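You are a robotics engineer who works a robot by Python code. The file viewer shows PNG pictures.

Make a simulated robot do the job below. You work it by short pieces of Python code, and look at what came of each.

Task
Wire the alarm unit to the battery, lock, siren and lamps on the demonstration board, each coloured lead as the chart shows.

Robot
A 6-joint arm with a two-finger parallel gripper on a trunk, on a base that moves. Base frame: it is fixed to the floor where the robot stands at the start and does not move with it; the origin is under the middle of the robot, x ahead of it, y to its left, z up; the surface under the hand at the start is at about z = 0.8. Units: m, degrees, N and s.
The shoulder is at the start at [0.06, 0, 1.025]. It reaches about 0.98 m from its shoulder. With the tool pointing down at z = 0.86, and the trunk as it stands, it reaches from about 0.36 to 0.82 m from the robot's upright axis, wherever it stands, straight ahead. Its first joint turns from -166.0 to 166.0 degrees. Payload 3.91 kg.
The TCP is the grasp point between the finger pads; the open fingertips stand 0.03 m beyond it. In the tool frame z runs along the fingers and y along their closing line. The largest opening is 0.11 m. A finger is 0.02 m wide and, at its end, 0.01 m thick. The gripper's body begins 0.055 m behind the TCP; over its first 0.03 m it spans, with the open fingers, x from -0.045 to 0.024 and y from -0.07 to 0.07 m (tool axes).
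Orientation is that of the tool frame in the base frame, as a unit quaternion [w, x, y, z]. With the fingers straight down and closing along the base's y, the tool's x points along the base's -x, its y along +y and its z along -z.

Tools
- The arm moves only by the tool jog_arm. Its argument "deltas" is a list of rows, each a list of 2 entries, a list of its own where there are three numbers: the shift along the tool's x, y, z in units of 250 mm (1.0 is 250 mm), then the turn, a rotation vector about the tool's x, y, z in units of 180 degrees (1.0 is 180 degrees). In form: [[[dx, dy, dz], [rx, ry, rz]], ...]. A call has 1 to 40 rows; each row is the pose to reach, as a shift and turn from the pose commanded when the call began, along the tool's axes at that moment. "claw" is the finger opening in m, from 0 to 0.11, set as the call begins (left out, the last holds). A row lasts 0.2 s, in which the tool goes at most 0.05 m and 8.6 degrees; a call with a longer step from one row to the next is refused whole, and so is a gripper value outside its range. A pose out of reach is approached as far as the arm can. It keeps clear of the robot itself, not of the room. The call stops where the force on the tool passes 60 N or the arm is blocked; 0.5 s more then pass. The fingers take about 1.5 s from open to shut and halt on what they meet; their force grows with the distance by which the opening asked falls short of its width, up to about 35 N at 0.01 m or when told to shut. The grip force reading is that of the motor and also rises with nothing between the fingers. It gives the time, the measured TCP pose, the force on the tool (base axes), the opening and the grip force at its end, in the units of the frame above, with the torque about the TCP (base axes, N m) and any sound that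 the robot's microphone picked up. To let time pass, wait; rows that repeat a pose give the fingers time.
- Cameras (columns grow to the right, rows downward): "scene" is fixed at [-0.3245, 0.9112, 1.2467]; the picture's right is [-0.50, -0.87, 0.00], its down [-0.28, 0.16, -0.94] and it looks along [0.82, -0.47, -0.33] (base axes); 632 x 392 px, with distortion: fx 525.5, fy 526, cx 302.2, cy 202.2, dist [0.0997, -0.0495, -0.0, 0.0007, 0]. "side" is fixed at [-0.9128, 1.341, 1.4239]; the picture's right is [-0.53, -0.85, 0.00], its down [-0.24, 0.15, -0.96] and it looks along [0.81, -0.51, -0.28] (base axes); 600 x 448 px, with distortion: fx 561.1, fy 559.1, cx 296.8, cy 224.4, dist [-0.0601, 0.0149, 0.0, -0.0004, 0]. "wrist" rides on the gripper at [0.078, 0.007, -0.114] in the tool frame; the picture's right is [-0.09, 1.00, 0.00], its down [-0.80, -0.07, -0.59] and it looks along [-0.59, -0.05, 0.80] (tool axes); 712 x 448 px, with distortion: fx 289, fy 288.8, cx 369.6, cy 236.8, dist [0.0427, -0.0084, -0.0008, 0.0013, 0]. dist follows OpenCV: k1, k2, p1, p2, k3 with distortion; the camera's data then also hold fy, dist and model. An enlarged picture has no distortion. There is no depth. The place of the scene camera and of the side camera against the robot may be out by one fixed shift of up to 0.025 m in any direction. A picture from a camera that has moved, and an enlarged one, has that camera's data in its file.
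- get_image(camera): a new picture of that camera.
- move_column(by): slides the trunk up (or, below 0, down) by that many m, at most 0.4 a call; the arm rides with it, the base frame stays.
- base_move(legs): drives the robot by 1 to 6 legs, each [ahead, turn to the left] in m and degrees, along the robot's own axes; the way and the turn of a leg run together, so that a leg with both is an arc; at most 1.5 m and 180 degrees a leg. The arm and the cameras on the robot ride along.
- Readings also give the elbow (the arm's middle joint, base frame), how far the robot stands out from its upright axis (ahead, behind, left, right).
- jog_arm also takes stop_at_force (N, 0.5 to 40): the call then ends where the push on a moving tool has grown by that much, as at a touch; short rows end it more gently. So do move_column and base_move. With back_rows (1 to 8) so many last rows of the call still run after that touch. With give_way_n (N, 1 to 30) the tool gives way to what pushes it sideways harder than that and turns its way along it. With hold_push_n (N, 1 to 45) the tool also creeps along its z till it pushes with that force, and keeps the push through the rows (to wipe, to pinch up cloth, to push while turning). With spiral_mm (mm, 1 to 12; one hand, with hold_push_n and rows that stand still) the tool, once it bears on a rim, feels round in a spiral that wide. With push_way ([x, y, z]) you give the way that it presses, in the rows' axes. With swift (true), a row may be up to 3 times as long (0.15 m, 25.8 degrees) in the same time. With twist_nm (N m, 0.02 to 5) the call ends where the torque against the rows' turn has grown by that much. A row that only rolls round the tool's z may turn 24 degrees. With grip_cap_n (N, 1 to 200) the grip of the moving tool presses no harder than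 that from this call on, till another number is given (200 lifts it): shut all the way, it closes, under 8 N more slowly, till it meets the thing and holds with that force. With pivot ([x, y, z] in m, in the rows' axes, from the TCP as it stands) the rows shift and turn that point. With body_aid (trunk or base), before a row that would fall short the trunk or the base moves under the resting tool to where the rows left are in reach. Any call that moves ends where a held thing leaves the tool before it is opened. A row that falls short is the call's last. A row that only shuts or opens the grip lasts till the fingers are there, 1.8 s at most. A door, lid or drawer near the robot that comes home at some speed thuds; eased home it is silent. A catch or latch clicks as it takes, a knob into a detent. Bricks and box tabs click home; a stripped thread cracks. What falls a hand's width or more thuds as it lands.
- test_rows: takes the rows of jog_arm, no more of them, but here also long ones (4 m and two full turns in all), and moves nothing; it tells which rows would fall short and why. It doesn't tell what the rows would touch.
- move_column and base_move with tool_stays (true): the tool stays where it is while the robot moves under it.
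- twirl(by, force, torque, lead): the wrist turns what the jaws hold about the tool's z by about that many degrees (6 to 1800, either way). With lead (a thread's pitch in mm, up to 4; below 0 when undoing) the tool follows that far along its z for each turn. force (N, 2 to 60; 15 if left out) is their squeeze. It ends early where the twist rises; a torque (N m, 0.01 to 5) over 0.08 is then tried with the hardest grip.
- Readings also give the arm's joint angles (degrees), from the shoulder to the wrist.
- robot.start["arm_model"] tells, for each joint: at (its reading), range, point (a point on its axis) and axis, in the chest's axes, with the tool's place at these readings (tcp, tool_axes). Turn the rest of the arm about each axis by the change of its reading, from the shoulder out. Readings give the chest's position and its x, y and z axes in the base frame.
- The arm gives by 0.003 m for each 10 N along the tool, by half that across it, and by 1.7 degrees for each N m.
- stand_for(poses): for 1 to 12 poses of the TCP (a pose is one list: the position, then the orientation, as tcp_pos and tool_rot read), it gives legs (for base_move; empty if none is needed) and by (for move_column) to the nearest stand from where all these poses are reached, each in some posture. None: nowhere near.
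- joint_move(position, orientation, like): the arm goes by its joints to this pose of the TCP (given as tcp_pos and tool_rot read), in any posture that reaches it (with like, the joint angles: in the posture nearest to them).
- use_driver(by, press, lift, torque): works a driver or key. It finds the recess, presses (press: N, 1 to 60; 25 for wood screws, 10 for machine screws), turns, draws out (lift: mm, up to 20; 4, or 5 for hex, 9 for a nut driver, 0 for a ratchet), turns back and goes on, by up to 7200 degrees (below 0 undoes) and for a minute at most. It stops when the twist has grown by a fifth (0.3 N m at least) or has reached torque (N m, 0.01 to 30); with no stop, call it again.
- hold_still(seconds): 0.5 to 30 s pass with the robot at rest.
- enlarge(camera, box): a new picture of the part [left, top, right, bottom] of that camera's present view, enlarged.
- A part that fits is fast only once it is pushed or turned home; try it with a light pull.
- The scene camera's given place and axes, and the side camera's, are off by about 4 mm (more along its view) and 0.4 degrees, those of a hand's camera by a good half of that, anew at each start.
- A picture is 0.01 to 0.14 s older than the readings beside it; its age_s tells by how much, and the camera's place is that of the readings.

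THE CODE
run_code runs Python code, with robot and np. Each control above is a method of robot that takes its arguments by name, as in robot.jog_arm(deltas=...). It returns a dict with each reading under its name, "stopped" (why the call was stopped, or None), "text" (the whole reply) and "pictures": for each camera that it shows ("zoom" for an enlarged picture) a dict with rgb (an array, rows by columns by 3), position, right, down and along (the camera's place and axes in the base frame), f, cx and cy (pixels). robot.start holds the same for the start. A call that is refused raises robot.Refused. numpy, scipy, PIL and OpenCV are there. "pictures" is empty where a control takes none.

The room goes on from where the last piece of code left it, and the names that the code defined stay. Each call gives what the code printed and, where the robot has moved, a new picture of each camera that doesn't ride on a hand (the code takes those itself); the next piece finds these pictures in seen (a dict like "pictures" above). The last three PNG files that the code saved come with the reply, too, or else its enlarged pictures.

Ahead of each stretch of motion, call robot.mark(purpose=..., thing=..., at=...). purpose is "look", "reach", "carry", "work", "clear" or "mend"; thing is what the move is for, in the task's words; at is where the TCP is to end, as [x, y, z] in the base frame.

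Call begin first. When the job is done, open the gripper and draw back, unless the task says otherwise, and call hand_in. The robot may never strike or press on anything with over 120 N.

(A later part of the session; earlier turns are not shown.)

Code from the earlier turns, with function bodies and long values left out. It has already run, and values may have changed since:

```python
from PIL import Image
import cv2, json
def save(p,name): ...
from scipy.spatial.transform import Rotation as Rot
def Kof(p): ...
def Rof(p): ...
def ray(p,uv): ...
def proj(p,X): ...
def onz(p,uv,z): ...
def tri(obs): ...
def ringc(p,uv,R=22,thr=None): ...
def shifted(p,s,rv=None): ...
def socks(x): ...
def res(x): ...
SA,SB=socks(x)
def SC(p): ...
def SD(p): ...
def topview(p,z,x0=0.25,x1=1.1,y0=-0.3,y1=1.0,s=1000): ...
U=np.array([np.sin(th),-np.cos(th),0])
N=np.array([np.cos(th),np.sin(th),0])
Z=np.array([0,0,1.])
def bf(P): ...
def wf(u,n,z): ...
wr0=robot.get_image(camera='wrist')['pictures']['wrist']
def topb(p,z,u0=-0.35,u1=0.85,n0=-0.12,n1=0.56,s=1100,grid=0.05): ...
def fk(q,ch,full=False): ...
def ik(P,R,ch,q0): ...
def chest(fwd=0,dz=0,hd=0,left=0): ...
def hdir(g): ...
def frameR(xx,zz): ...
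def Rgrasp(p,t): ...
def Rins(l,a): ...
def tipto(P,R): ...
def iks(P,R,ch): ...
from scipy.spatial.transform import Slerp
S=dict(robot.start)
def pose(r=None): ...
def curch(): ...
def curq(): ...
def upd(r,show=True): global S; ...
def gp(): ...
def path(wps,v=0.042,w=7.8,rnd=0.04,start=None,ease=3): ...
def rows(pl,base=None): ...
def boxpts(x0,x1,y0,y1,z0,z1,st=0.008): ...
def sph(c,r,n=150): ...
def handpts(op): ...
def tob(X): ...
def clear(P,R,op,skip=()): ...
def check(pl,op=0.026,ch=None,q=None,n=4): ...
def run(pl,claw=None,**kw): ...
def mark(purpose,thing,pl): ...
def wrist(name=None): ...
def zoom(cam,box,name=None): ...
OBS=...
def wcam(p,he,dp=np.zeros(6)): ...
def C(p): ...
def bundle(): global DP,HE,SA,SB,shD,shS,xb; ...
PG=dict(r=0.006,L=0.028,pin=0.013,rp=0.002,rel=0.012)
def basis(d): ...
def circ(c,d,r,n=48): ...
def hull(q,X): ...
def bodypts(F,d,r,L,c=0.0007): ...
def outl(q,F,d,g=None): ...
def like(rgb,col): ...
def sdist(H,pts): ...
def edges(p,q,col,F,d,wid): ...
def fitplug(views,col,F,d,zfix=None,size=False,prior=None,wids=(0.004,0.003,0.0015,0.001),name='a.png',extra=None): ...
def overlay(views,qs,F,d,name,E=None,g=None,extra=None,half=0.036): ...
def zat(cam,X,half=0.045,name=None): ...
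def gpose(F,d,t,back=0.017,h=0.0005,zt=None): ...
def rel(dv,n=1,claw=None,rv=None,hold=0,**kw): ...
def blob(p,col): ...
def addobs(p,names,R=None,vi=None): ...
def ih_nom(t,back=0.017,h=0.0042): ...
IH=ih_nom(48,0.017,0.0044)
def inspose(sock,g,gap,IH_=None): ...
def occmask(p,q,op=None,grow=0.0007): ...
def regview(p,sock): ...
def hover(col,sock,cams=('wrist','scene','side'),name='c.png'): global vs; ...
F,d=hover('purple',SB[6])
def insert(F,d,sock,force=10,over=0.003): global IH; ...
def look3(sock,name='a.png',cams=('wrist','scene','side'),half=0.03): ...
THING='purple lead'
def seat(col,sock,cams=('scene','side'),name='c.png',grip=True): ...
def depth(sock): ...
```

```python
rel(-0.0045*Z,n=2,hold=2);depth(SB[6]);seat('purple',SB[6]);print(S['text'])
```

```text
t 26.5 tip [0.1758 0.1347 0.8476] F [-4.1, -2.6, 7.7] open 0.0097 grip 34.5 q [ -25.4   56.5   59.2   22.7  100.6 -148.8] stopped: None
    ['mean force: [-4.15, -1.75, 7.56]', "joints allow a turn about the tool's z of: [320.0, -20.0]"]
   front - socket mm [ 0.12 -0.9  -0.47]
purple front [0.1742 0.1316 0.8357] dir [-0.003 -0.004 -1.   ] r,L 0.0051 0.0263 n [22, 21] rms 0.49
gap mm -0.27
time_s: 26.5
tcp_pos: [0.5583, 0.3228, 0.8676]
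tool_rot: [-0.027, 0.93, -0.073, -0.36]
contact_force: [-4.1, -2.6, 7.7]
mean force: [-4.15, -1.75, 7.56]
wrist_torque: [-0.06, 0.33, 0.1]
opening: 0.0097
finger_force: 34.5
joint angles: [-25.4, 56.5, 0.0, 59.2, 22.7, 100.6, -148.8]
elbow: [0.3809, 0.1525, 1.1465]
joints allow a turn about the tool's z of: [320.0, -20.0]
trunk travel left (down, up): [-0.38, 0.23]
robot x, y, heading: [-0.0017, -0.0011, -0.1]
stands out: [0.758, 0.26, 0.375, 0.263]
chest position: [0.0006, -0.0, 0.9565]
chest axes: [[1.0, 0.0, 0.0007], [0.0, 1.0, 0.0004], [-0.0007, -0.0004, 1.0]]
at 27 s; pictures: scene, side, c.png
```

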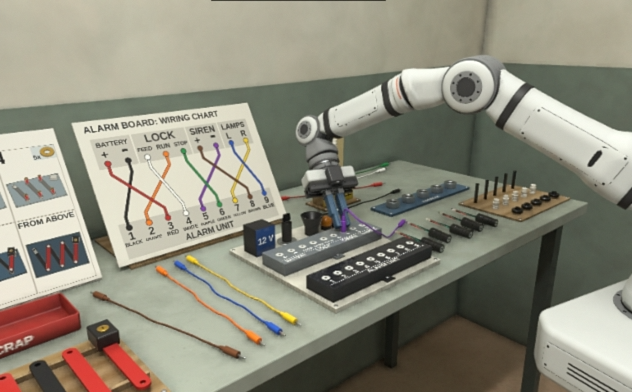

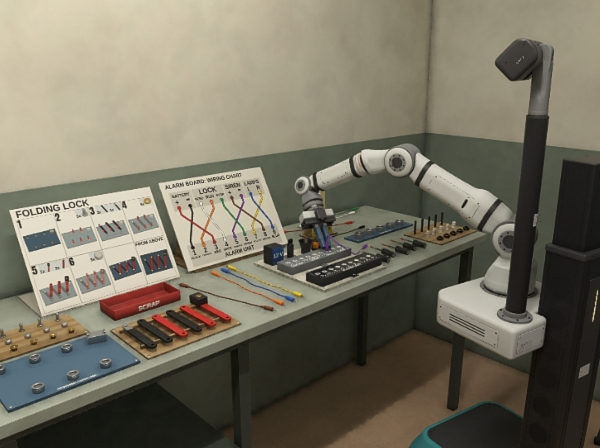

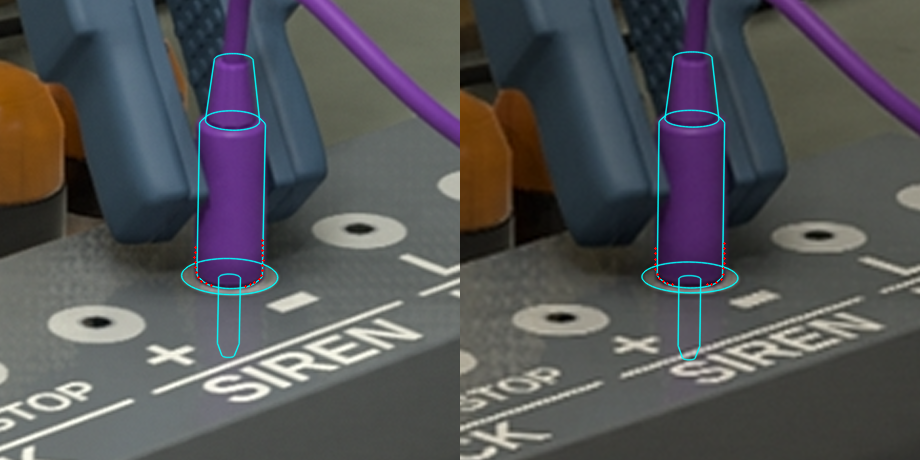

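```python
rel(0.0055*Z,n=2,hold=2);depth(SB[6]);seat('purple',SB[6]);
v1=zat('scene',wf(0.38,0.12,0.806),0.06,'a.png');v2=zat('side',wf(0.38,0.12,0.806),0.06,'b.png')
print(bf(onz(C(v1),blob(v1,'purple'),0.805)),bf(onz(C(v2),blob(v2,'purple'),0.805)))
```

```text
t 27.4 tip [0.1756 0.1345 0.8476] F [-1.7, -3.9, -3.5] open 0.0097 grip 35.5 q [ -25.5   56.    59.8   22.4  100.1 -148.7] stopped: None
    ['mean force: [-2.68, -3.17, -3.53]', "joints allow a turn about the tool's z of: [320.0, -20.0]"]
   front - socket mm [ 0.04 -1.   -0.52]
purple front [0.1742 0.1316 0.8356] dir [-0.005 -0.003 -1.   ] r,L 0.0051 0.0263 n [22, 21] rms 0.47
gap mm -0.38
[0.3696 0.1315 0.805 ] [0.369  0.1311 0.805 ]
at 27 s; pictures: scene, side, c.png, a.png, b.png
```

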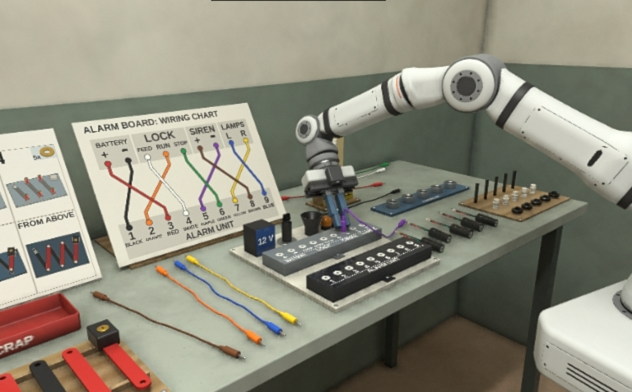

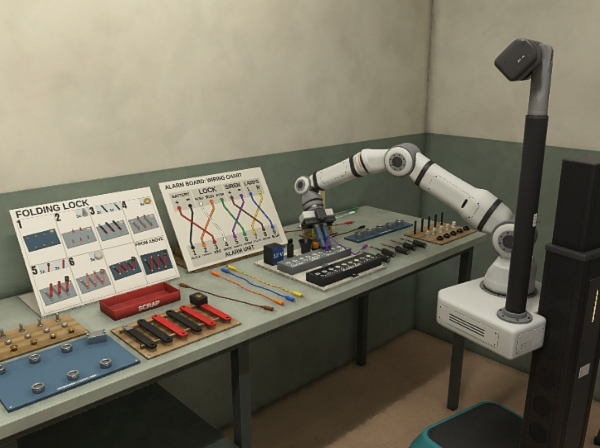

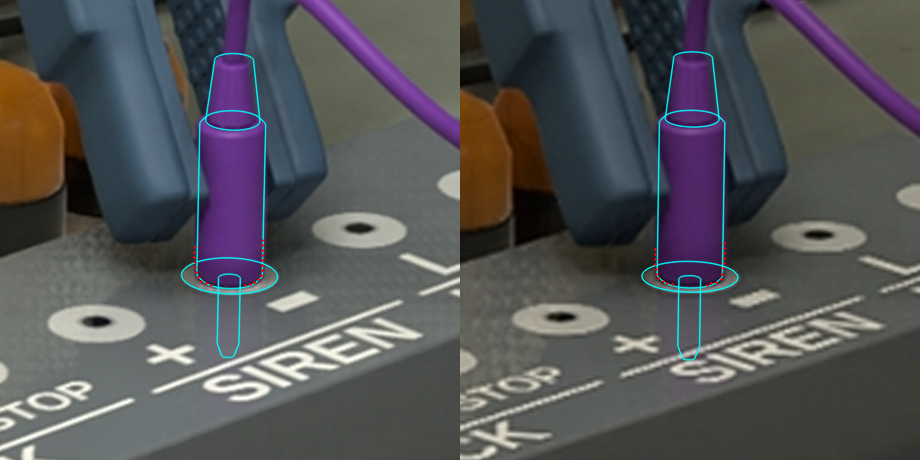

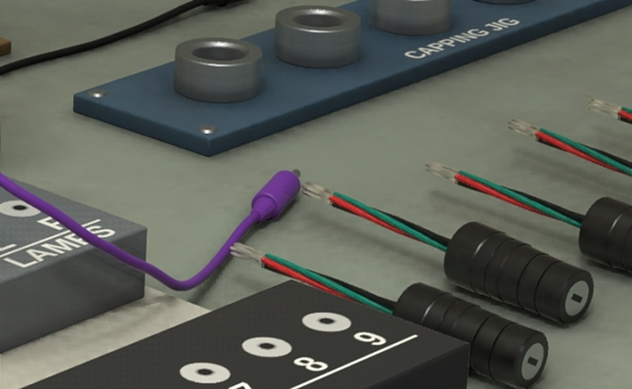

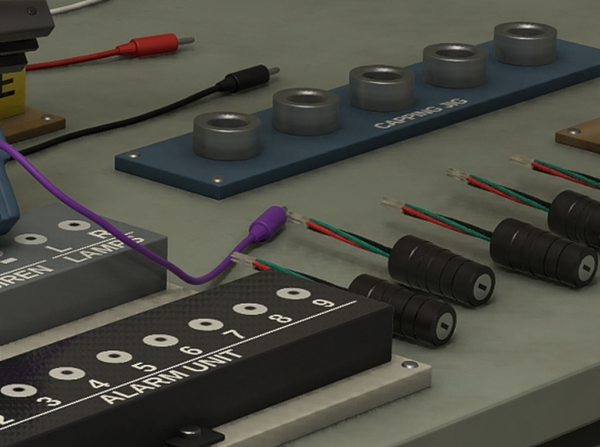

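```python
ZT=0.7998;ZP=0.8058
Fl,dl=fitplug([v1,v2],'purple',wf(0.381,0.137,ZP),hdir(-65),zfix=ZP,name='c.png')
def release(thing,op=0.019):
    robot.mark(purpose='clear',thing=thing,at=[float(a) for a in pose()[0]])
    return upd(robot.jog_arm(deltas=[[[0,0,0],[0,0,0]]],claw=op))
release('purple lead')
g0,R0=gp();g,Rg=gpose(Fl,dl,44)
pl=path([(g0-0.035*R0[:,2]+0.005*Z,R0),(wf(0.25,0.17,0.94),Rins(hdir(-35),10)),(g+0.09*Z,Rgrasp(dl,35)),(g+0.035*Z,Rg)],rnd=0.04);pl+=[pl[-1]]
check(pl,0.02)
mark('reach','purple lead',pl)
r=run(pl)
vs=[zat('wrist',Fl,0.05,'a.png'),zat('scene',Fl,0.04)]
Fl,dl=fitplug(vs[:1],'purple',Fl,dl,zfix=ZP,name='c.png')
```

```text
purple front [0.381  0.1354 0.8058] dir [0.925 0.381 0.002] r,L 0.0051 0.0263 n [64, 64] rms 0.45
t 28.6 tip [0.1755 0.1347 0.8473] F [-0.1, -0.4, 1.5] open 0.0188 grip 0.1 q [ -25.6   56.1   59.6   22.3  100.1 -148.7] stopped: None
    ['mean force: [-0.5, -0.42, 0.32]', "joints allow a turn about the tool's z of: [320.0, -20.0]"]
17 rows; ik err 0.0000 qmin [ -32.   24.   54.  -58.   54. -149.] qmax [-23.  56. 110.  22. 104. -50.] maxstep [ 2.  6.  6. 10.  7. 13.] margin 11
   clear [(('fing', 'blkB'), 0.0131), (('fing', 'horn'), 0.0142), (('cam', 'sampleP'), 0.0231), (('fing', 'table'), 0.0353)]
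t 32.5 tip [0.3698 0.1319 0.8422] F [-0.4, -1.0, 0.0] open 0.0188 grip 0.0 q [-32.1  31.7 109.3 -57.4  55.  -49.9] stopped: None
    ["joints allow a turn about the tool's z of: [220.0, -120.0]"]
   off aim mm [ 1.   0.3 -2.1] deg 0.38
purple front [0.3817 0.1341 0.8058] dir [ 0.929  0.371 -0.   ] r,L 0.0051 0.0263 n [72] rms 0.23
at 32 s; pictures: scene, side, a.png, c.png
```

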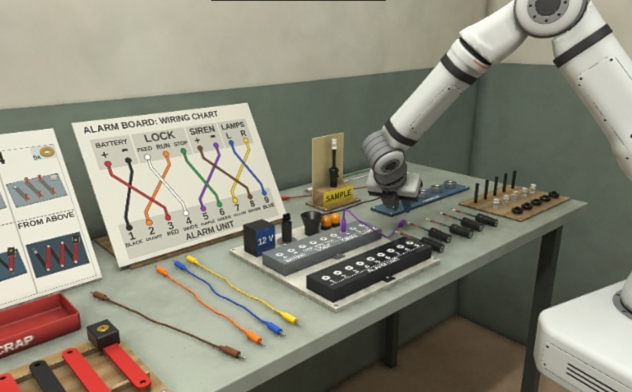

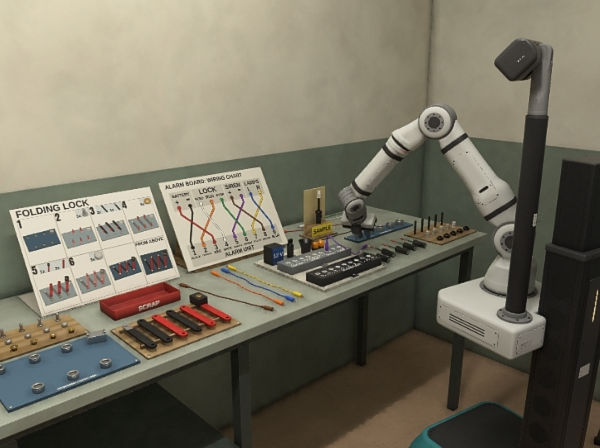

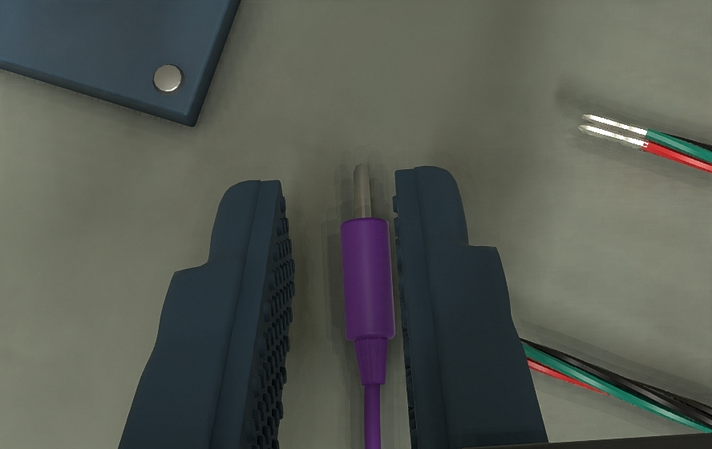

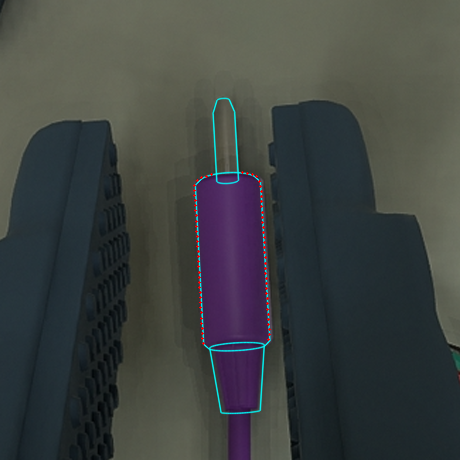

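```python
wr0['cam']='wrist'
print(proj(C(wr0),wf(0.366,0.109,0.812)))
Image.fromarray(cv2.resize(wr0['rgb'][165:225,320:380],None,fx=8,fy=8,interpolation=cv2.INTER_CUBIC)).save('a.png')
o,v=ray(C(v1),(303,187));c=np.cross(Fl*0+dl,Z)
for z in (0.806,0.809,0.812,0.815):
    X=o+v*(z-o[2])/v[2];print(bf(X),proj(C(wr0),X),'lat %.4f along %.4f'%((X-Fl)@c,(X-Fl)@dl))
_=zat('scene',Fl,0.04,'b.png')
```

```text
[[352.969  200.8868]]
[0.3821 0.1283 0.806 ] [[347.7193 210.8945]] lat 0.0055 along -0.0017
[0.3758 0.1235 0.809 ] [[350.2017 208.6035]] lat 0.0077 along -0.0093
[0.3696 0.1187 0.812 ] [[352.7475 206.2534]] lat 0.0098 along -0.0170
[0.3633 0.1138 0.815 ] [[355.3595 203.8418]] lat 0.0120 along -0.0246
at 32 s; pictures: a.png, b.png
```

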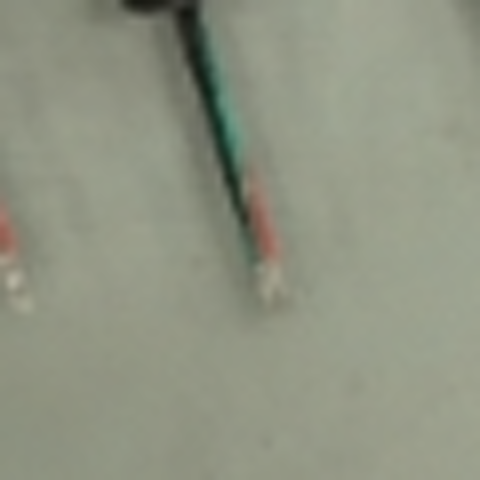

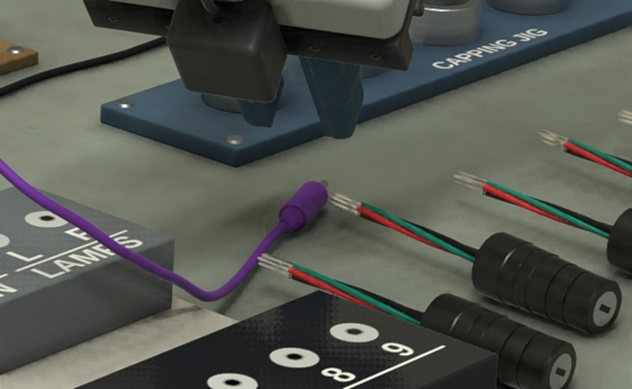

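```python
ZT=0.7995
g,Rg=gpose(Fl,dl,44,back=0.003,h=0.001)
pl=path([(g+0.02*Z,Rg),(g,Rg)],v=0.012,rnd=0.01,ease=2);pl+=[pl[-1]]
check(pl,0.019);mark('reach','purple lead',pl)
r=run(pl)
def shut(): return upd(robot.jog_arm(deltas=[[[0,0,0],[0,0,0]]],claw=0.0))
shut()
mv=-0.011*c+0.009*dl
robot.mark(purpose='carry',thing='purple lead',at=[float(a) for a in pose()[0]+mv])
rel(mv+0.0005*Z,n=2,hold=1)
rel([0,0,0],claw=0.017)
vs=[zat('wrist',Fl,0.05,'a.png'),zat('scene',Fl,0.04,'b.png')]
vs[0]['occ']=occmask(vs[0],C(vs[0]))
Fl2,dl2=fitplug(vs[:1],'purple',Fl+mv,dl,zfix=ZP,name='c.png')
```

```text
6 rows; ik err 0.0000 qmin [-32.  32. 109. -61.  52. -50.] qmax [-31.  35. 110. -57.  55. -45.] maxstep [1. 1. 0. 1. 1. 1.] margin 37
   clear [(('fing', 'table'), 0.0005), (('body', 'pig'), 0.0113), (('body', 'blkB'), 0.0184), (('fing', 'jig'), 0.0241)]
t 33.8 tip [0.3827 0.1342 0.8117] F [-0.1, 0.0, -0.2] open 0.0188 grip 0.1 q [-30.7  35.  110.2 -61.1  52.6 -45.4] stopped: None
    ["joints allow a turn about the tool's z of: [210.0, -120.0]"]
   off aim mm [-0.9  0.7  2.1] deg 0.20
t 34.6 tip [0.3828 0.1342 0.8117] F [0.6, -0.2, 0.5] open 0.0093 grip 35.0 q [-30.7  35.  110.2 -61.1  52.6 -45.4] stopped: None
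    ['mean force: [0.28, -0.25, -0.07]', "joints allow a turn about the tool's z of: [210.0, -120.0]"]
t 35.4 tip [0.3877 0.1483 0.8121] F [0.0, -0.1, 0.6] open 0.0092 grip 35.2 q [-29.8  36.  108.1 -60.8  52.7 -47. ] stopped: None
    ["joints allow a turn about the tool's z of: [220.0, -120.0]"]
t 36.1 tip [0.3876 0.1488 0.8123] F [-0.3, 0.2, 0.2] open 0.0165 grip 0.1 q [-29.8  36.  108.  -60.8  52.7 -47. ] stopped: None
    ['mean force: [0.27, -0.39, 0.17]', "joints allow a turn about the tool's z of: [220.0, -120.0]"]
purple front [0.3856 0.1482 0.8058] dir [ 0.905  0.426 -0.   ] r,L 0.0051 0.0263 n [68] rms 0.24
at 36 s; pictures: scene, side, a.png, b.png, c.png
```

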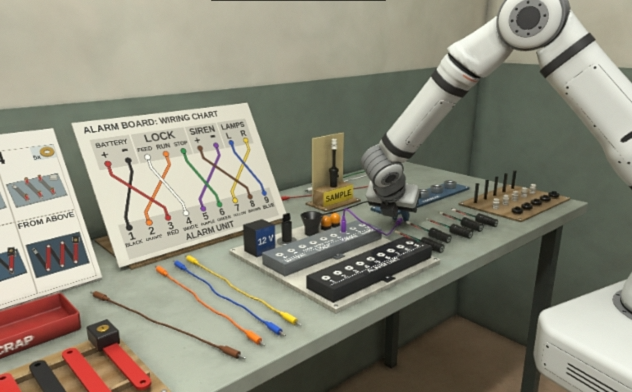

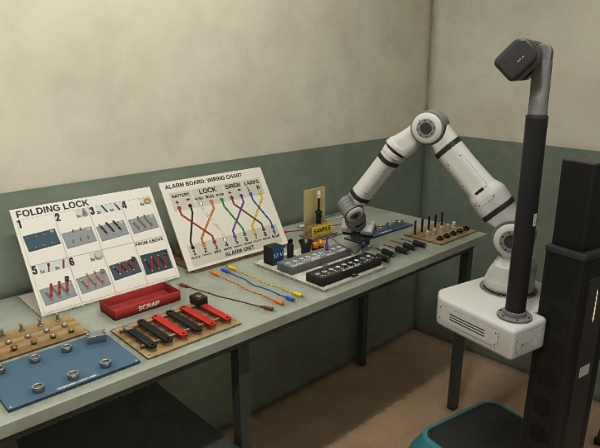

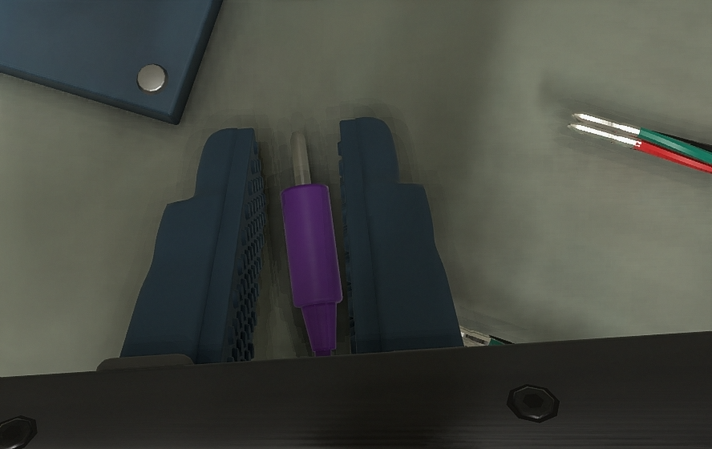

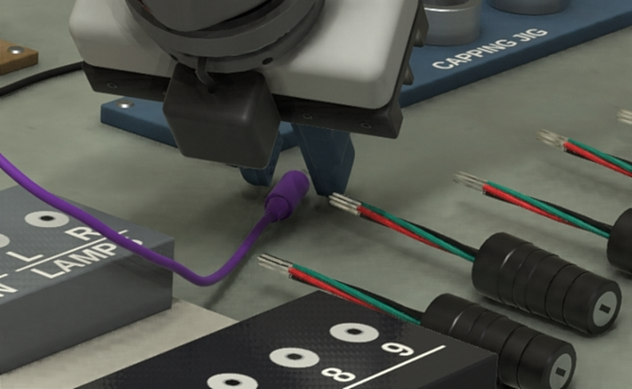

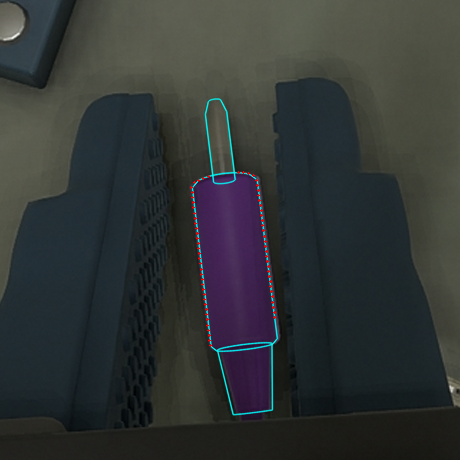

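```python
def grip(g,Rg,col,F,d):
    global IH
    e=g-gp()[0];print('   correct mm',(e*1000).round(1))
    if np.linalg.norm(e)>0.0007: rel(e,claw=0.0,hold=3)
    else: shut()
    P,R=pose();Ft=R.T@(F-P);Ft[1]=0;dt=R.T@np.array([d[0],d[1],0]);dt[1]=0;dt/=np.linalg.norm(dt);IH=(Ft,dt)
    print('   corner z %.4f'%(P+0.03*R[:,2]-0.01*R[:,0])[2],'in hand',IH)
ZP=0.8052
Fl2[2]=ZP
g,Rg=gpose(Fl2,dl*0.5+dl2*0.5,44,back=0.018,h=0.001)
pl=path([(g,Rg)],v=0.008,ease=1);pl+=[pl[-1]];mark('reach','purple lead',pl);run(pl)
grip(g,Rg,'purple',Fl2,dl2)
vs=[zat('wrist',Fl2,0.04),zat('scene',Fl2,0.04)];P,R=pose()
overlay(vs,[C(v) for v in vs],P+R@IH[0],R@IH[1],'c.png')
g0,R0=gp();gh,Rh=inspose(SA[4],178,0.008)
pl=path([(g0+0.035*Z-0.008*dl,R0),(wf(0.30,0.09,0.93),Rgrasp(hdir(-95),15)),(wf(0.19,0.0,0.945),Rins(hdir(-150),20)),(gh+0.03*Z,Rh),(gh,Rh)],v=0.03,rnd=0.04);pl+=[pl[-1]]
check(pl,0.01)
print([round(float(np.linalg.norm(P+0.027*R[:,2]-SB[6]-0.036*Z)),3) for P,R in pl])
```

```text
t 37.0 tip [0.3743 0.1437 0.8106] F [0.1, 0.1, 0.1] open 0.0165 grip 0.1 q [-31.4  35.9 108.8 -61.   52.7 -47. ] stopped: None
    ["joints allow a turn about the tool's z of: [220.0, -120.0]"]
   off aim mm [ 0.8 -0.2  1. ] deg 0.41
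   correct mm [-0.7  0.3 -1. ]
t 37.9 tip [0.3729 0.1417 0.81  ] F [-0.3, -0.4, 0.0] open 0.0095 grip 34.6 q [-31.5  36.  108.8 -60.9  52.8 -46.9] stopped: None
    ['mean force: [0.02, -0.12, 0.68]', "joints allow a turn about the tool's z of: [220.0, -120.0]"]
   corner z 0.8008 in hand (array([0.0069, 0.    , 0.0404]), array([0.716 , 0.    , 0.6981]))
24 rows; ik err 0.0000 qmin [-63.   2. 100. -90.  22. -60.] qmax [-29.  36. 133.   2.  65. 134.] maxstep [ 5.  4.  3. 24.  7. 32.] margin 14
   clear [(('fing', 'table'), 0.0102), (('body', 'blkB'), 0.0151), (('body', 'pig'), 0.0213), (('fing', 'blkA'), 0.026)]
[0.204, 0.195, 0.18, 0.168, 0.158, 0.15, 0.145, 0.14, 0.135, 0.131, 0.13, 0.13, 0.133, 0.138, 0.144, 0.149, 0.147, 0.145, 0.144, 0.146, 0.148, 0.147, 0.147, 0.147]
at 38 s; pictures: scene, side, c.png
```

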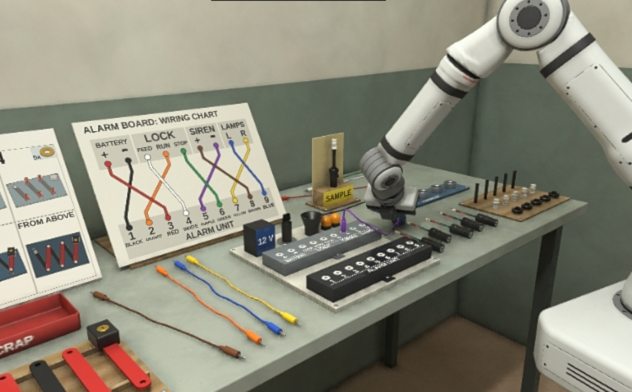

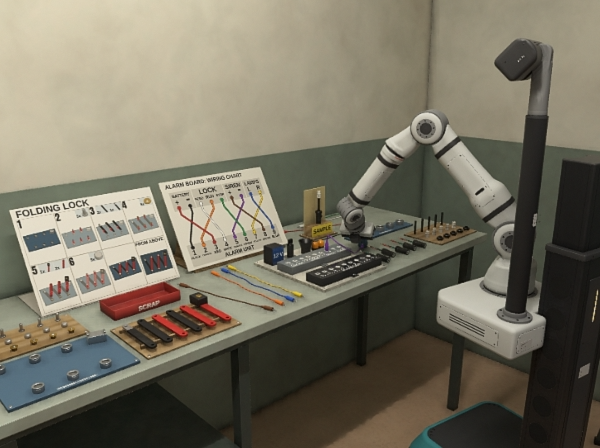

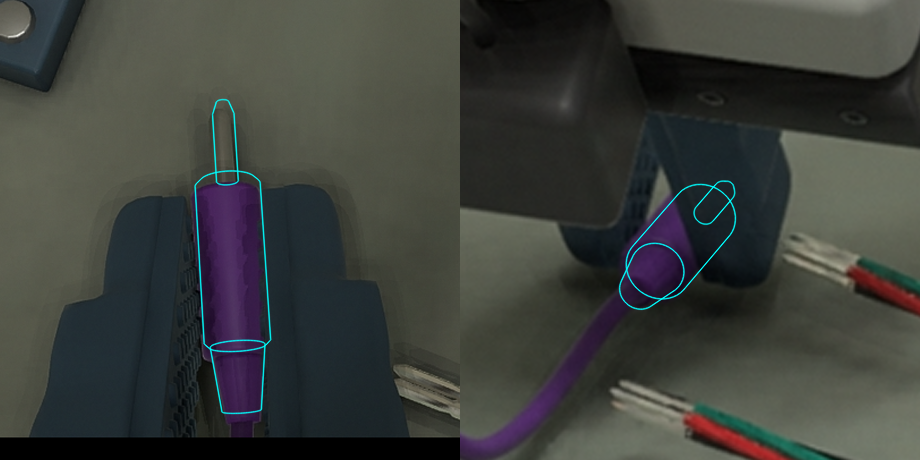

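```python
IH=(IH[0]-0.002*IH[1],IH[1])
def retime(pl,mx=14):
    ch=curch();q=curq();prev=pose();out=[]
    for P,R in pl:
        q2,e=ik(P,R,ch,q);k=int(np.ceil(np.abs(q2-q).max()/mx)) if e<1e-3 else 1;k=max(k,1)
        sl=Slerp([0,1],Rot.from_matrix([prev[1],R]))
        for i in range(1,k+1): out.append((prev[0]+(P-prev[0])*i/k,sl(i/k).as_matrix()))
        q=q2;prev=(P,R)
    return out
gh,Rh=inspose(SA[4],178,0.008)
pl=retime(path([(g0+0.035*Z-0.008*dl,R0),(wf(0.30,0.08,0.93),Rgrasp(hdir(-100),22)),(wf(0.19,-0.01,0.945),Rins(hdir(-165),12)),(gh+0.03*Z,Rh),(gh,Rh)],v=0.03,rnd=0.04));pl+=[pl[-1]]
check(pl,0.01);mark('carry','purple lead',pl)
r=run(pl)
_=zoom('scene',[260,170,460,310],'a.png');wrist('b.png')
F,d=hover('purple',SA[4])
```

```text
29 rows; ik err 0.0000 qmin [-63.   4.  99. -91.  27. -54.] qmax [-32.  36. 133.  -4.  70. 134.] maxstep [ 3.  3.  3. 10.  7. 13.] margin 14
   clear [(('fing', 'table'), 0.0104), (('body', 'blkB'), 0.0152), (('body', 'pig'), 0.0215), (('fing', 'blkA'), 0.024)]
t 43.9 tip [ 0.117  -0.0032  0.8684] F [1.1, -0.3, -0.2] open 0.0095 grip 34.7 q [-62.5  16.  133.  -91.2  34.8 134.5] stopped: None
    ["joints allow a turn about the tool's z of: [30.0, -300.0]"]
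   off aim mm [ 0.4 -0.9 -0.8] deg 0.24
wrist ring shift mm [ 0.4 -1.5] area 1.01; scene ring shift mm [-0.1  0.1] area 0.99; side ring shift mm [-0.1 -0. ] area 0.98; 
purple front [0.1178 0.0021 0.8571] dir [-0.004 -0.008 -1.   ] r,L 0.0051 0.0263 n [5, 4, 2] rms 0.25
tip - socket (u,n,z) mm [1.43 0.66 8.12] tilt 0.5 in hand [ 0.0044 -0.0007  0.0387] [0.7211 0.0004 0.6929]
at 44 s; pictures: scene, side, a.png, b.png, c.png
```

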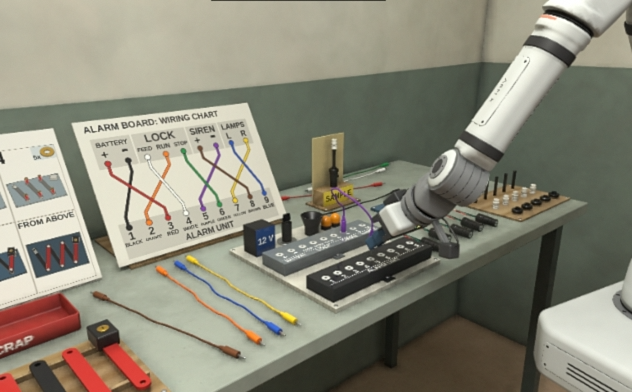

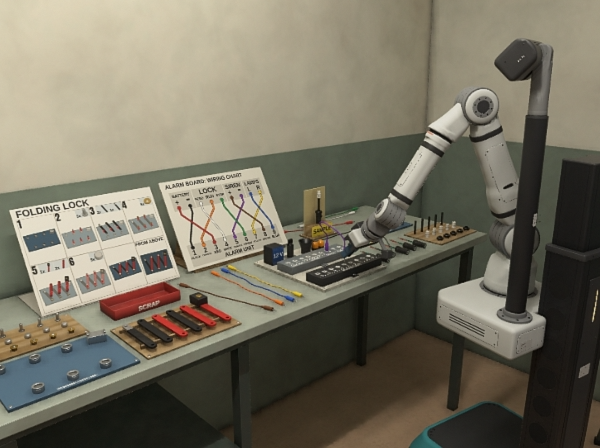

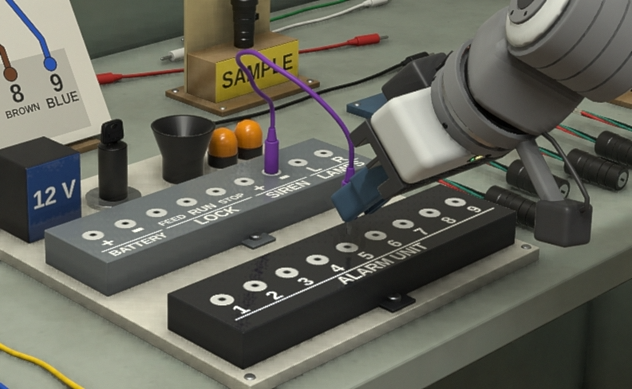

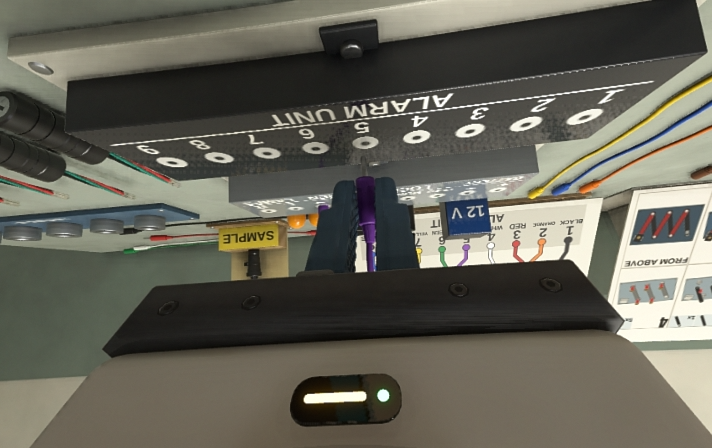

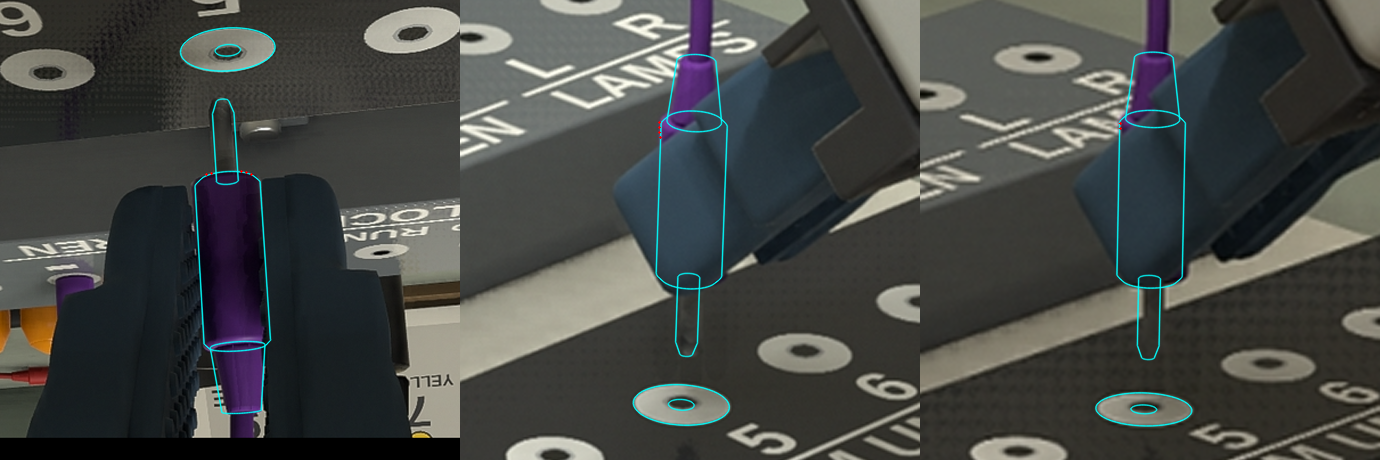

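```python
def pinview(vs,F,d,sock,name='a.png',half=0.0135):
    ims=[]
    for p in vs:
        q=p['q'];c=proj(q,(F+sock)/2)[0];sc=q['f']/((F-q['position'])@q['along']);k=230/(half*sc)
        M=np.array([[k,0,230-k*c[0]],[0,k,230-k*c[1]]]);im=cv2.warpAffine(p['rgb'],M,(460,460),flags=cv2.INTER_CUBIC)
        im=(255*(im/255.)**0.55).astype(np.uint8)
        for X in (F+d*PG['pin'],sock):
            e=proj(q,X)[0]*k+M[:,2];cv2.drawMarker(im,(int(e[0]),int(e[1])),(255,0,0),cv2.MARKER_CROSS,9,1)
        H=outl(q,F,d)[1]*k+M[:,2];Hc=np.vstack([H,H[:1]]);s=np.r_[0,np.cumsum(np.linalg.norm(np.diff(Hc,axis=0),axis=1))]
        for t in np.arange(0,s[-1],14): cv2.circle(im,(int(np.interp(t,s,Hc[:,0])),int(np.interp(t,s,Hc[:,1]))),1,(0,255,255),-1)
        ims.append(im)
    Image.fromarray(np.hstack(ims)).save(name);print('px per mm %.1f'%(0.23/half))
pinview(vs,F,d,SA[4])
```

```text
px per mm 17.0
at 44 s; pictures: a.png
```

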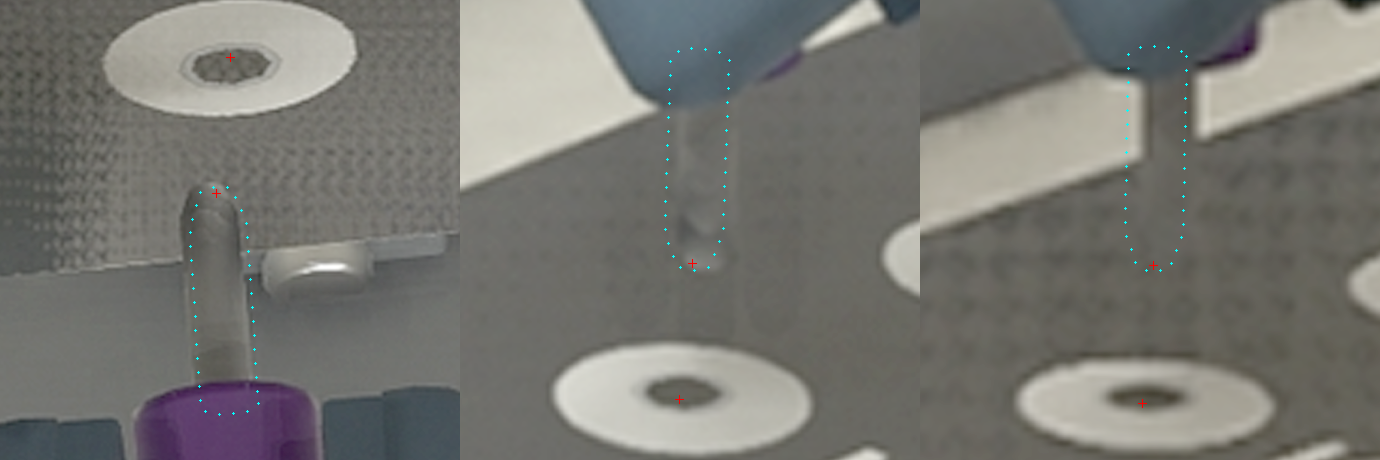

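```python
def nudge(vs,F,d,offs,half=0.0135):
    T=F+d*PG['pin'];A=[];b=[]
    for p,o in zip(vs,offs):
        if o is None: continue
        q=p['q'];Rq=Rof(q);v=T-q['position'];v/=np.linalg.norm(v)
        sc=q['f']/((T-q['position'])@q['along']);J=np.array([(proj(q,T+1e-4*e)[0]-proj(q,T)[0])/1e-4/sc for e in np.eye(3)]).T
        for k in(0,1):
            if o[k] is not None: A.append(J[k]);b.append(o[k]*half/230)
    A=np.vstack([A,0.15*np.eye(3)]);b=np.r_[b,0,0,0];return F+np.linalg.lstsq(A,b,rcond=None)[0]
def enter(F,d,sock,dep=0.005,force=6):
    global IH
    P,R=pose();IH=(R.T@(F-P),R.T@d)
    e=F+d*PG['pin']-sock;lat=np.array([-e[0],-e[1],0]);tot=e[2]+dep;print('   tip - socket',np.round([e@U*1e3,e@N*1e3,e[2]*1e3],2))
    n=int(np.ceil(tot/0.003));D=[]
    for i in range(n):
        dz=tot*(i+1)/n;k=min(1,dz/max(e[2]*0.35,1e-3));D.append([list(map(float,R.T@(lat*k-dz*Z)/0.25)),[0,0,0]])
    robot.mark(purpose='work',thing=THING,at=[float(a) for a in P+lat-(e[2]+PG['pin'])*Z])
    r=upd(robot.jog_arm(deltas=D,stop_at_force=force));depth(sock);return r
def press(sock,over=0.0055):
    P,R=pose();left=(P+R@IH[0]-sock)[2]-0.00055*max(0,S['contact_force'][2]-0.5)
    r=rel(-(left+over)*Z,n=4,hold=2,stop_at_force=22);depth(sock);return r
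def tug(sock,f=3.0):
    fz=S.get('mean force',S['contact_force'])[2]
    r=rel(0.0005*(fz+f)*Z,n=2,hold=2);depth(sock);return r
F=nudge(vs,F,d,[(-7,-3),(11,0),(13,None)])
r=enter(F,d,SA[4])
if r['stopped'] is None: r=press(SA[4])
look3(SA[4])
```

```text
tip - socket [1.79 0.05 8.18]
t 45.3 tip [ 0.115  -0.0033  0.8575] F [2.0, -1.1, 2.6] open 0.0095 grip 34.7 q [-63.   17.8 133.1 -93.6  35.4 137.8] stopped: None
    ["joints allow a turn about the tool's z of: [30.0, -310.0]"]
   front - socket mm [-0.15  0.06 10.29]
t 46.6 tip [ 0.1158 -0.0024  0.8471] F [2.9, -2.5, 13.4] open 0.0095 grip 35.3 q [-63.2  19.5 133.6 -97.1  36.2 142.3] stopped: None
    ['mean force: [3.43, -3.07, 14.47]', "joints allow a turn about the tool's z of: [30.0, -310.0]", 'heard: snap']
   front - socket mm [ 0.61  1.14 -0.08]
at 47 s; pictures: scene, side, a.png
```

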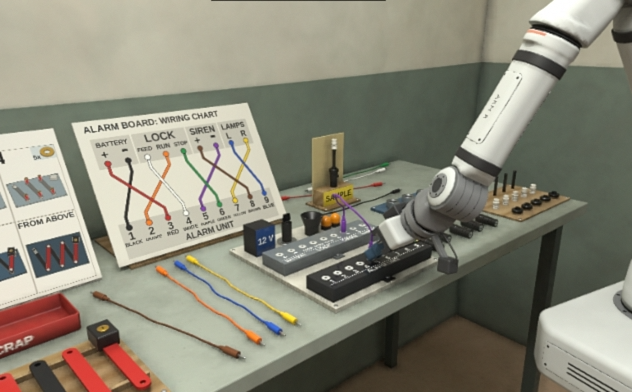

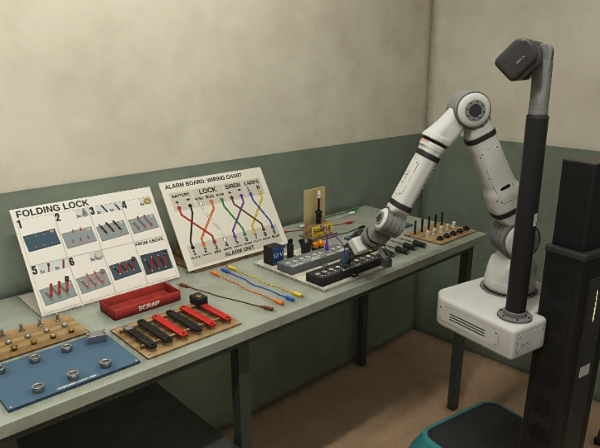

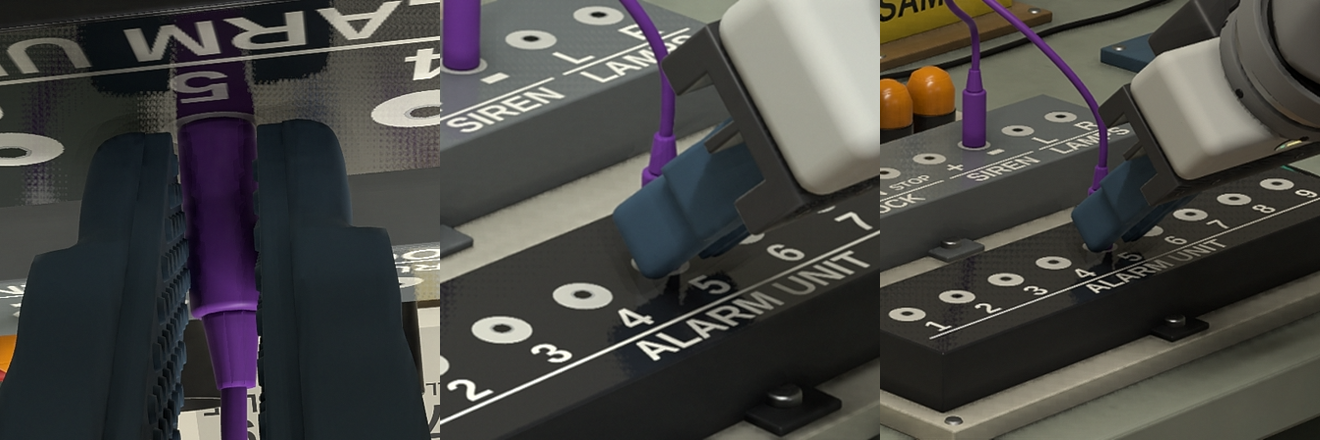

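```python
def tug(sock,f=2.5,c=0.00042):
    fz=S.get('mean force',S['contact_force'])[2]
    r=rel(c*(fz+f)*Z,n=2,hold=2);depth(sock);return r
tug(SA[4])
ok=(pose()[0]+pose()[1]@IH[0]-SA[4])[2]<0.0008
Fb=wf(-0.1377,-0.0431,ZP)
Fl,dl=fitplug([zat('scene',Fb,0.04),zat('side',Fb,0.04)],'blue',Fb,-N,zfix=ZP,name='b.png')
if ok:
    release('purple lead')
    g0,R0=gp();g,Rg=gpose(Fl,dl,48)
    pl=retime(path([(g0-0.03*R0[:,2]+0.003*Z,R0),(wf(0.02,-0.06,0.91),Rins(hdir(180),5)),(g+0.07*Z+0.02*U,Rgrasp(dl,40)),(g+0.03*Z,Rg)],rnd=0.04));pl+=[pl[-1]]
    check(pl,0.022);mark('reach','blue lead',pl)
    r=run(pl,claw=0.022)
    vs=[zat('wrist',Fl,0.04)]
    Fl,dl=fitplug(vs,'blue',Fl,dl,zfix=ZP,name='c.png')
    _=zoom('scene',[260,170,460,310],'a.png')
```

```text
t 47.5 tip [ 0.1158 -0.0022  0.8473] F [3.2, -1.6, -1.4] open 0.0095 grip 35.1 q [-62.9  19.1 133.4 -95.7  35.3 140.4] stopped: None
    ['mean force: [2.45, -2.37, -2.23]', "joints allow a turn about the tool's z of: [30.0, -310.0]"]
   front - socket mm [0.68 1.17 0.04]
blue front [-0.1364 -0.0409  0.8052] dir [-0.018 -1.     0.   ] r,L 0.0051 0.0263 n [68, 68] rms 0.71
t 48.4 tip [ 0.1148 -0.0036  0.8499] F [0.0, 0.4, -0.5] open 0.0185 grip 0.1 q [-63.   19.  133.3 -95.3  35.3 140. ] stopped: None
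    ['mean force: [0.74, -0.76, -1.02]', "joints allow a turn about the tool's z of: [30.0, -310.0]"]
19 rows; ik err 0.0000 qmin [-65.  13.  30. -95.  33.  42.] qmax [-56.  73. 134.  35. 111. 140.] maxstep [ 1.  9. 13. 12.  9. 11.] margin 4
   clear [(('fing', 'blkA'), 0.0146), (('fing', 'table'), 0.03), (('fing', 'board'), 0.0416), (('body', 'table'), 0.0609)]
t 52.7 tip [-0.135  -0.0281  0.8404] F [-0.2, -0.5, -0.2] open 0.0215 grip 0.2 q [-55.7  72.3  30.5  34.7 110.8  48.3] stopped: None
    ["joints allow a turn about the tool's z of: [120.0, -220.0]"]
   off aim mm [ 0.5 -1.2  1. ] deg 0.23
blue front [-0.1353 -0.0416  0.8052] dir [ 0.001 -1.     0.   ] r,L 0.0051 0.0263 n [71] rms 0.19
at 53 s; pictures: scene, side, b.png, c.png, a.png
```

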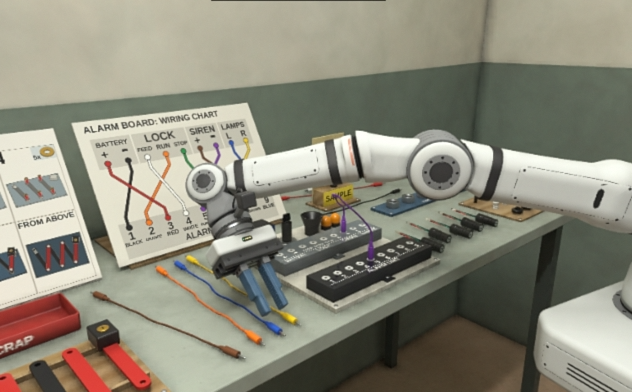

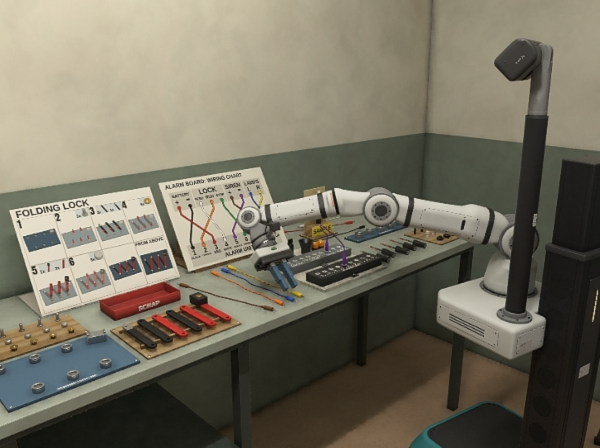

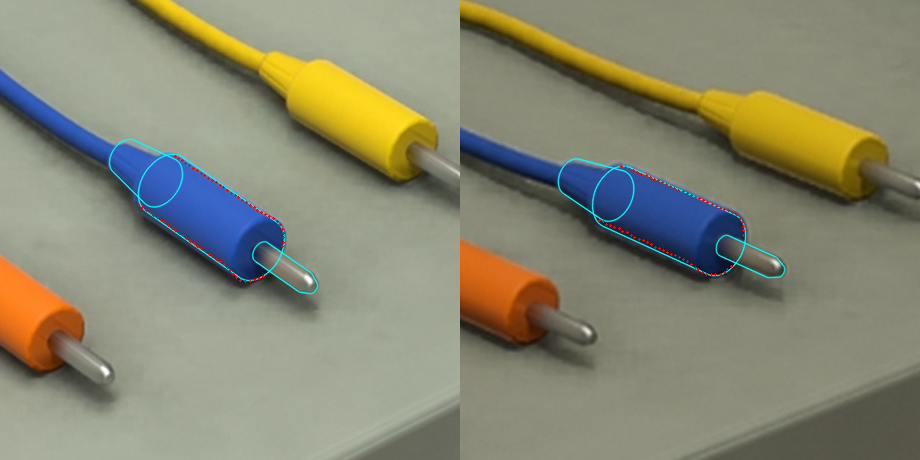

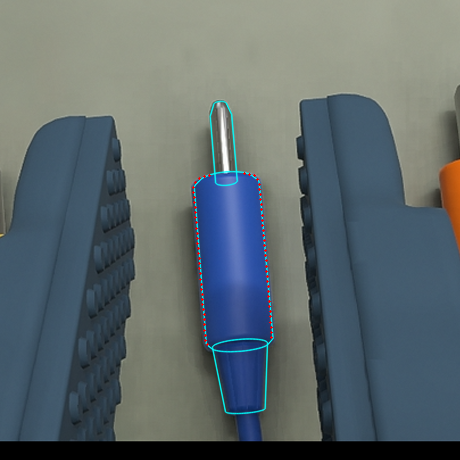

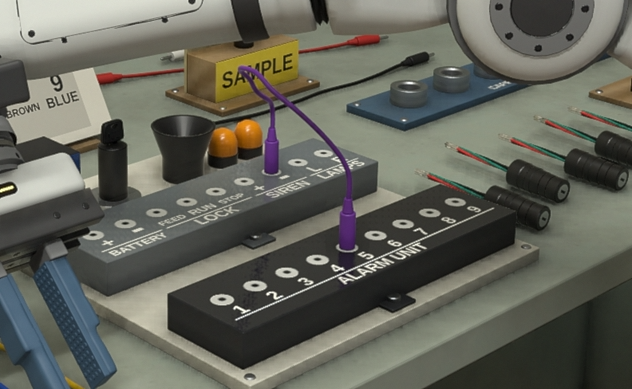

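```python
THING='blue lead'
def take(col,F,d,t,back=0.0175,op=None):
    g,Rg=gpose(F,d,t,back=back,h=0.001)
    g0,R0=gp();hh=(g0-g)[2]
    pl=path([(g+0.55*hh*Z,Rg),(g+0.0006*Z,Rg)],v=0.012,rnd=0.01,ease=2);pl+=[pl[-1]]
    check(pl,S['opening'],n=3);mark('reach',THING,pl)
    r=run(pl)
    if abs(S['contact_force'][2])>3 or r['stopped']: print('CONTACT');return False
    grip(g,Rg,col,F,d)
    P,R=pose();vs=[zat('wrist',F,0.04),zat('scene',F,0.04)]
    overlay(vs,[C(v) for v in vs],P+R@IH[0],R@IH[1],'c.png');return True
take('blue',Fl,dl,48)
def hang(u,n,z,g,a,off=0.062):
    return (wf(u,n,z)+off*hdir(g),Rins(hdir(g),a))
g0,R0=gp()
pl=retime(path([(g0+0.04*Z+0.002*N,R0),(wf(-0.135,-0.03,0.97),Rgrasp(-N,20)),(wf(-0.125,-0.06,1.11),Rins(hdir(-170),12)),hang(-0.05,-0.05,1.19,-155,15),hang(0.25,-0.05,1.19,-90,10),hang(0.40,0.06,1.18,-50,0),hang(0.43,0.155,1.12,-35,0)],ease=6,rnd=0.07))
q=check(pl,0.01)
```

```text
5 rows; ik err 0.0000 qmin [-56.  72.  30.  34. 110.  46.] qmax [-56.  75.  31.  35. 111.  48.] maxstep [0. 1. 1. 0. 1. 1.] margin 4
   clear [(('fing', 'table'), 0.0011), (('body', 'table'), 0.032), (('body', 'board'), 0.0438)]
t 53.9 tip [-0.1363 -0.0286  0.809 ] F [-0.9, -0.5, 0.5] open 0.0216 grip 0.0 q [-55.9  75.5  28.6  33.9 110.2  46.6] stopped: None
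    ["joints allow a turn about the tool's z of: [120.0, -220.0]"]
   off aim mm [-0.2  0.9 -1.5] deg 0.23
   correct mm [ 0.2 -1.   0.9]
t 54.8 tip [-0.1356 -0.0287  0.8098] F [-0.4, -0.1, -0.5] open 0.0097 grip 34.9 q [-55.9  75.5  28.5  33.8 110.4  46.6] stopped: None
    ['mean force: [0.11, 0.0, 0.22]', "joints allow a turn about the tool's z of: [120.0, -210.0]"]
   corner z 0.8004 in hand (array([0.0053, 0.    , 0.0397]), array([0.6704, 0.    , 0.742 ]))
36 rows; ik err 0.0000 qmin [ -71.   -8.   28.   -9.   80. -151.] qmax [ -5.  76.  95.  34. 111.  50.] maxstep [ 7.  6.  5.  6.  4. 14.] margin 4
   clear [(('fing', 'table'), 0.007), (('body', 'table'), 0.0381), (('body', 'board'), 0.0476), (('body', 'blkB'), 0.0544)]
at 55 s; pictures: scene, side, c.png
```

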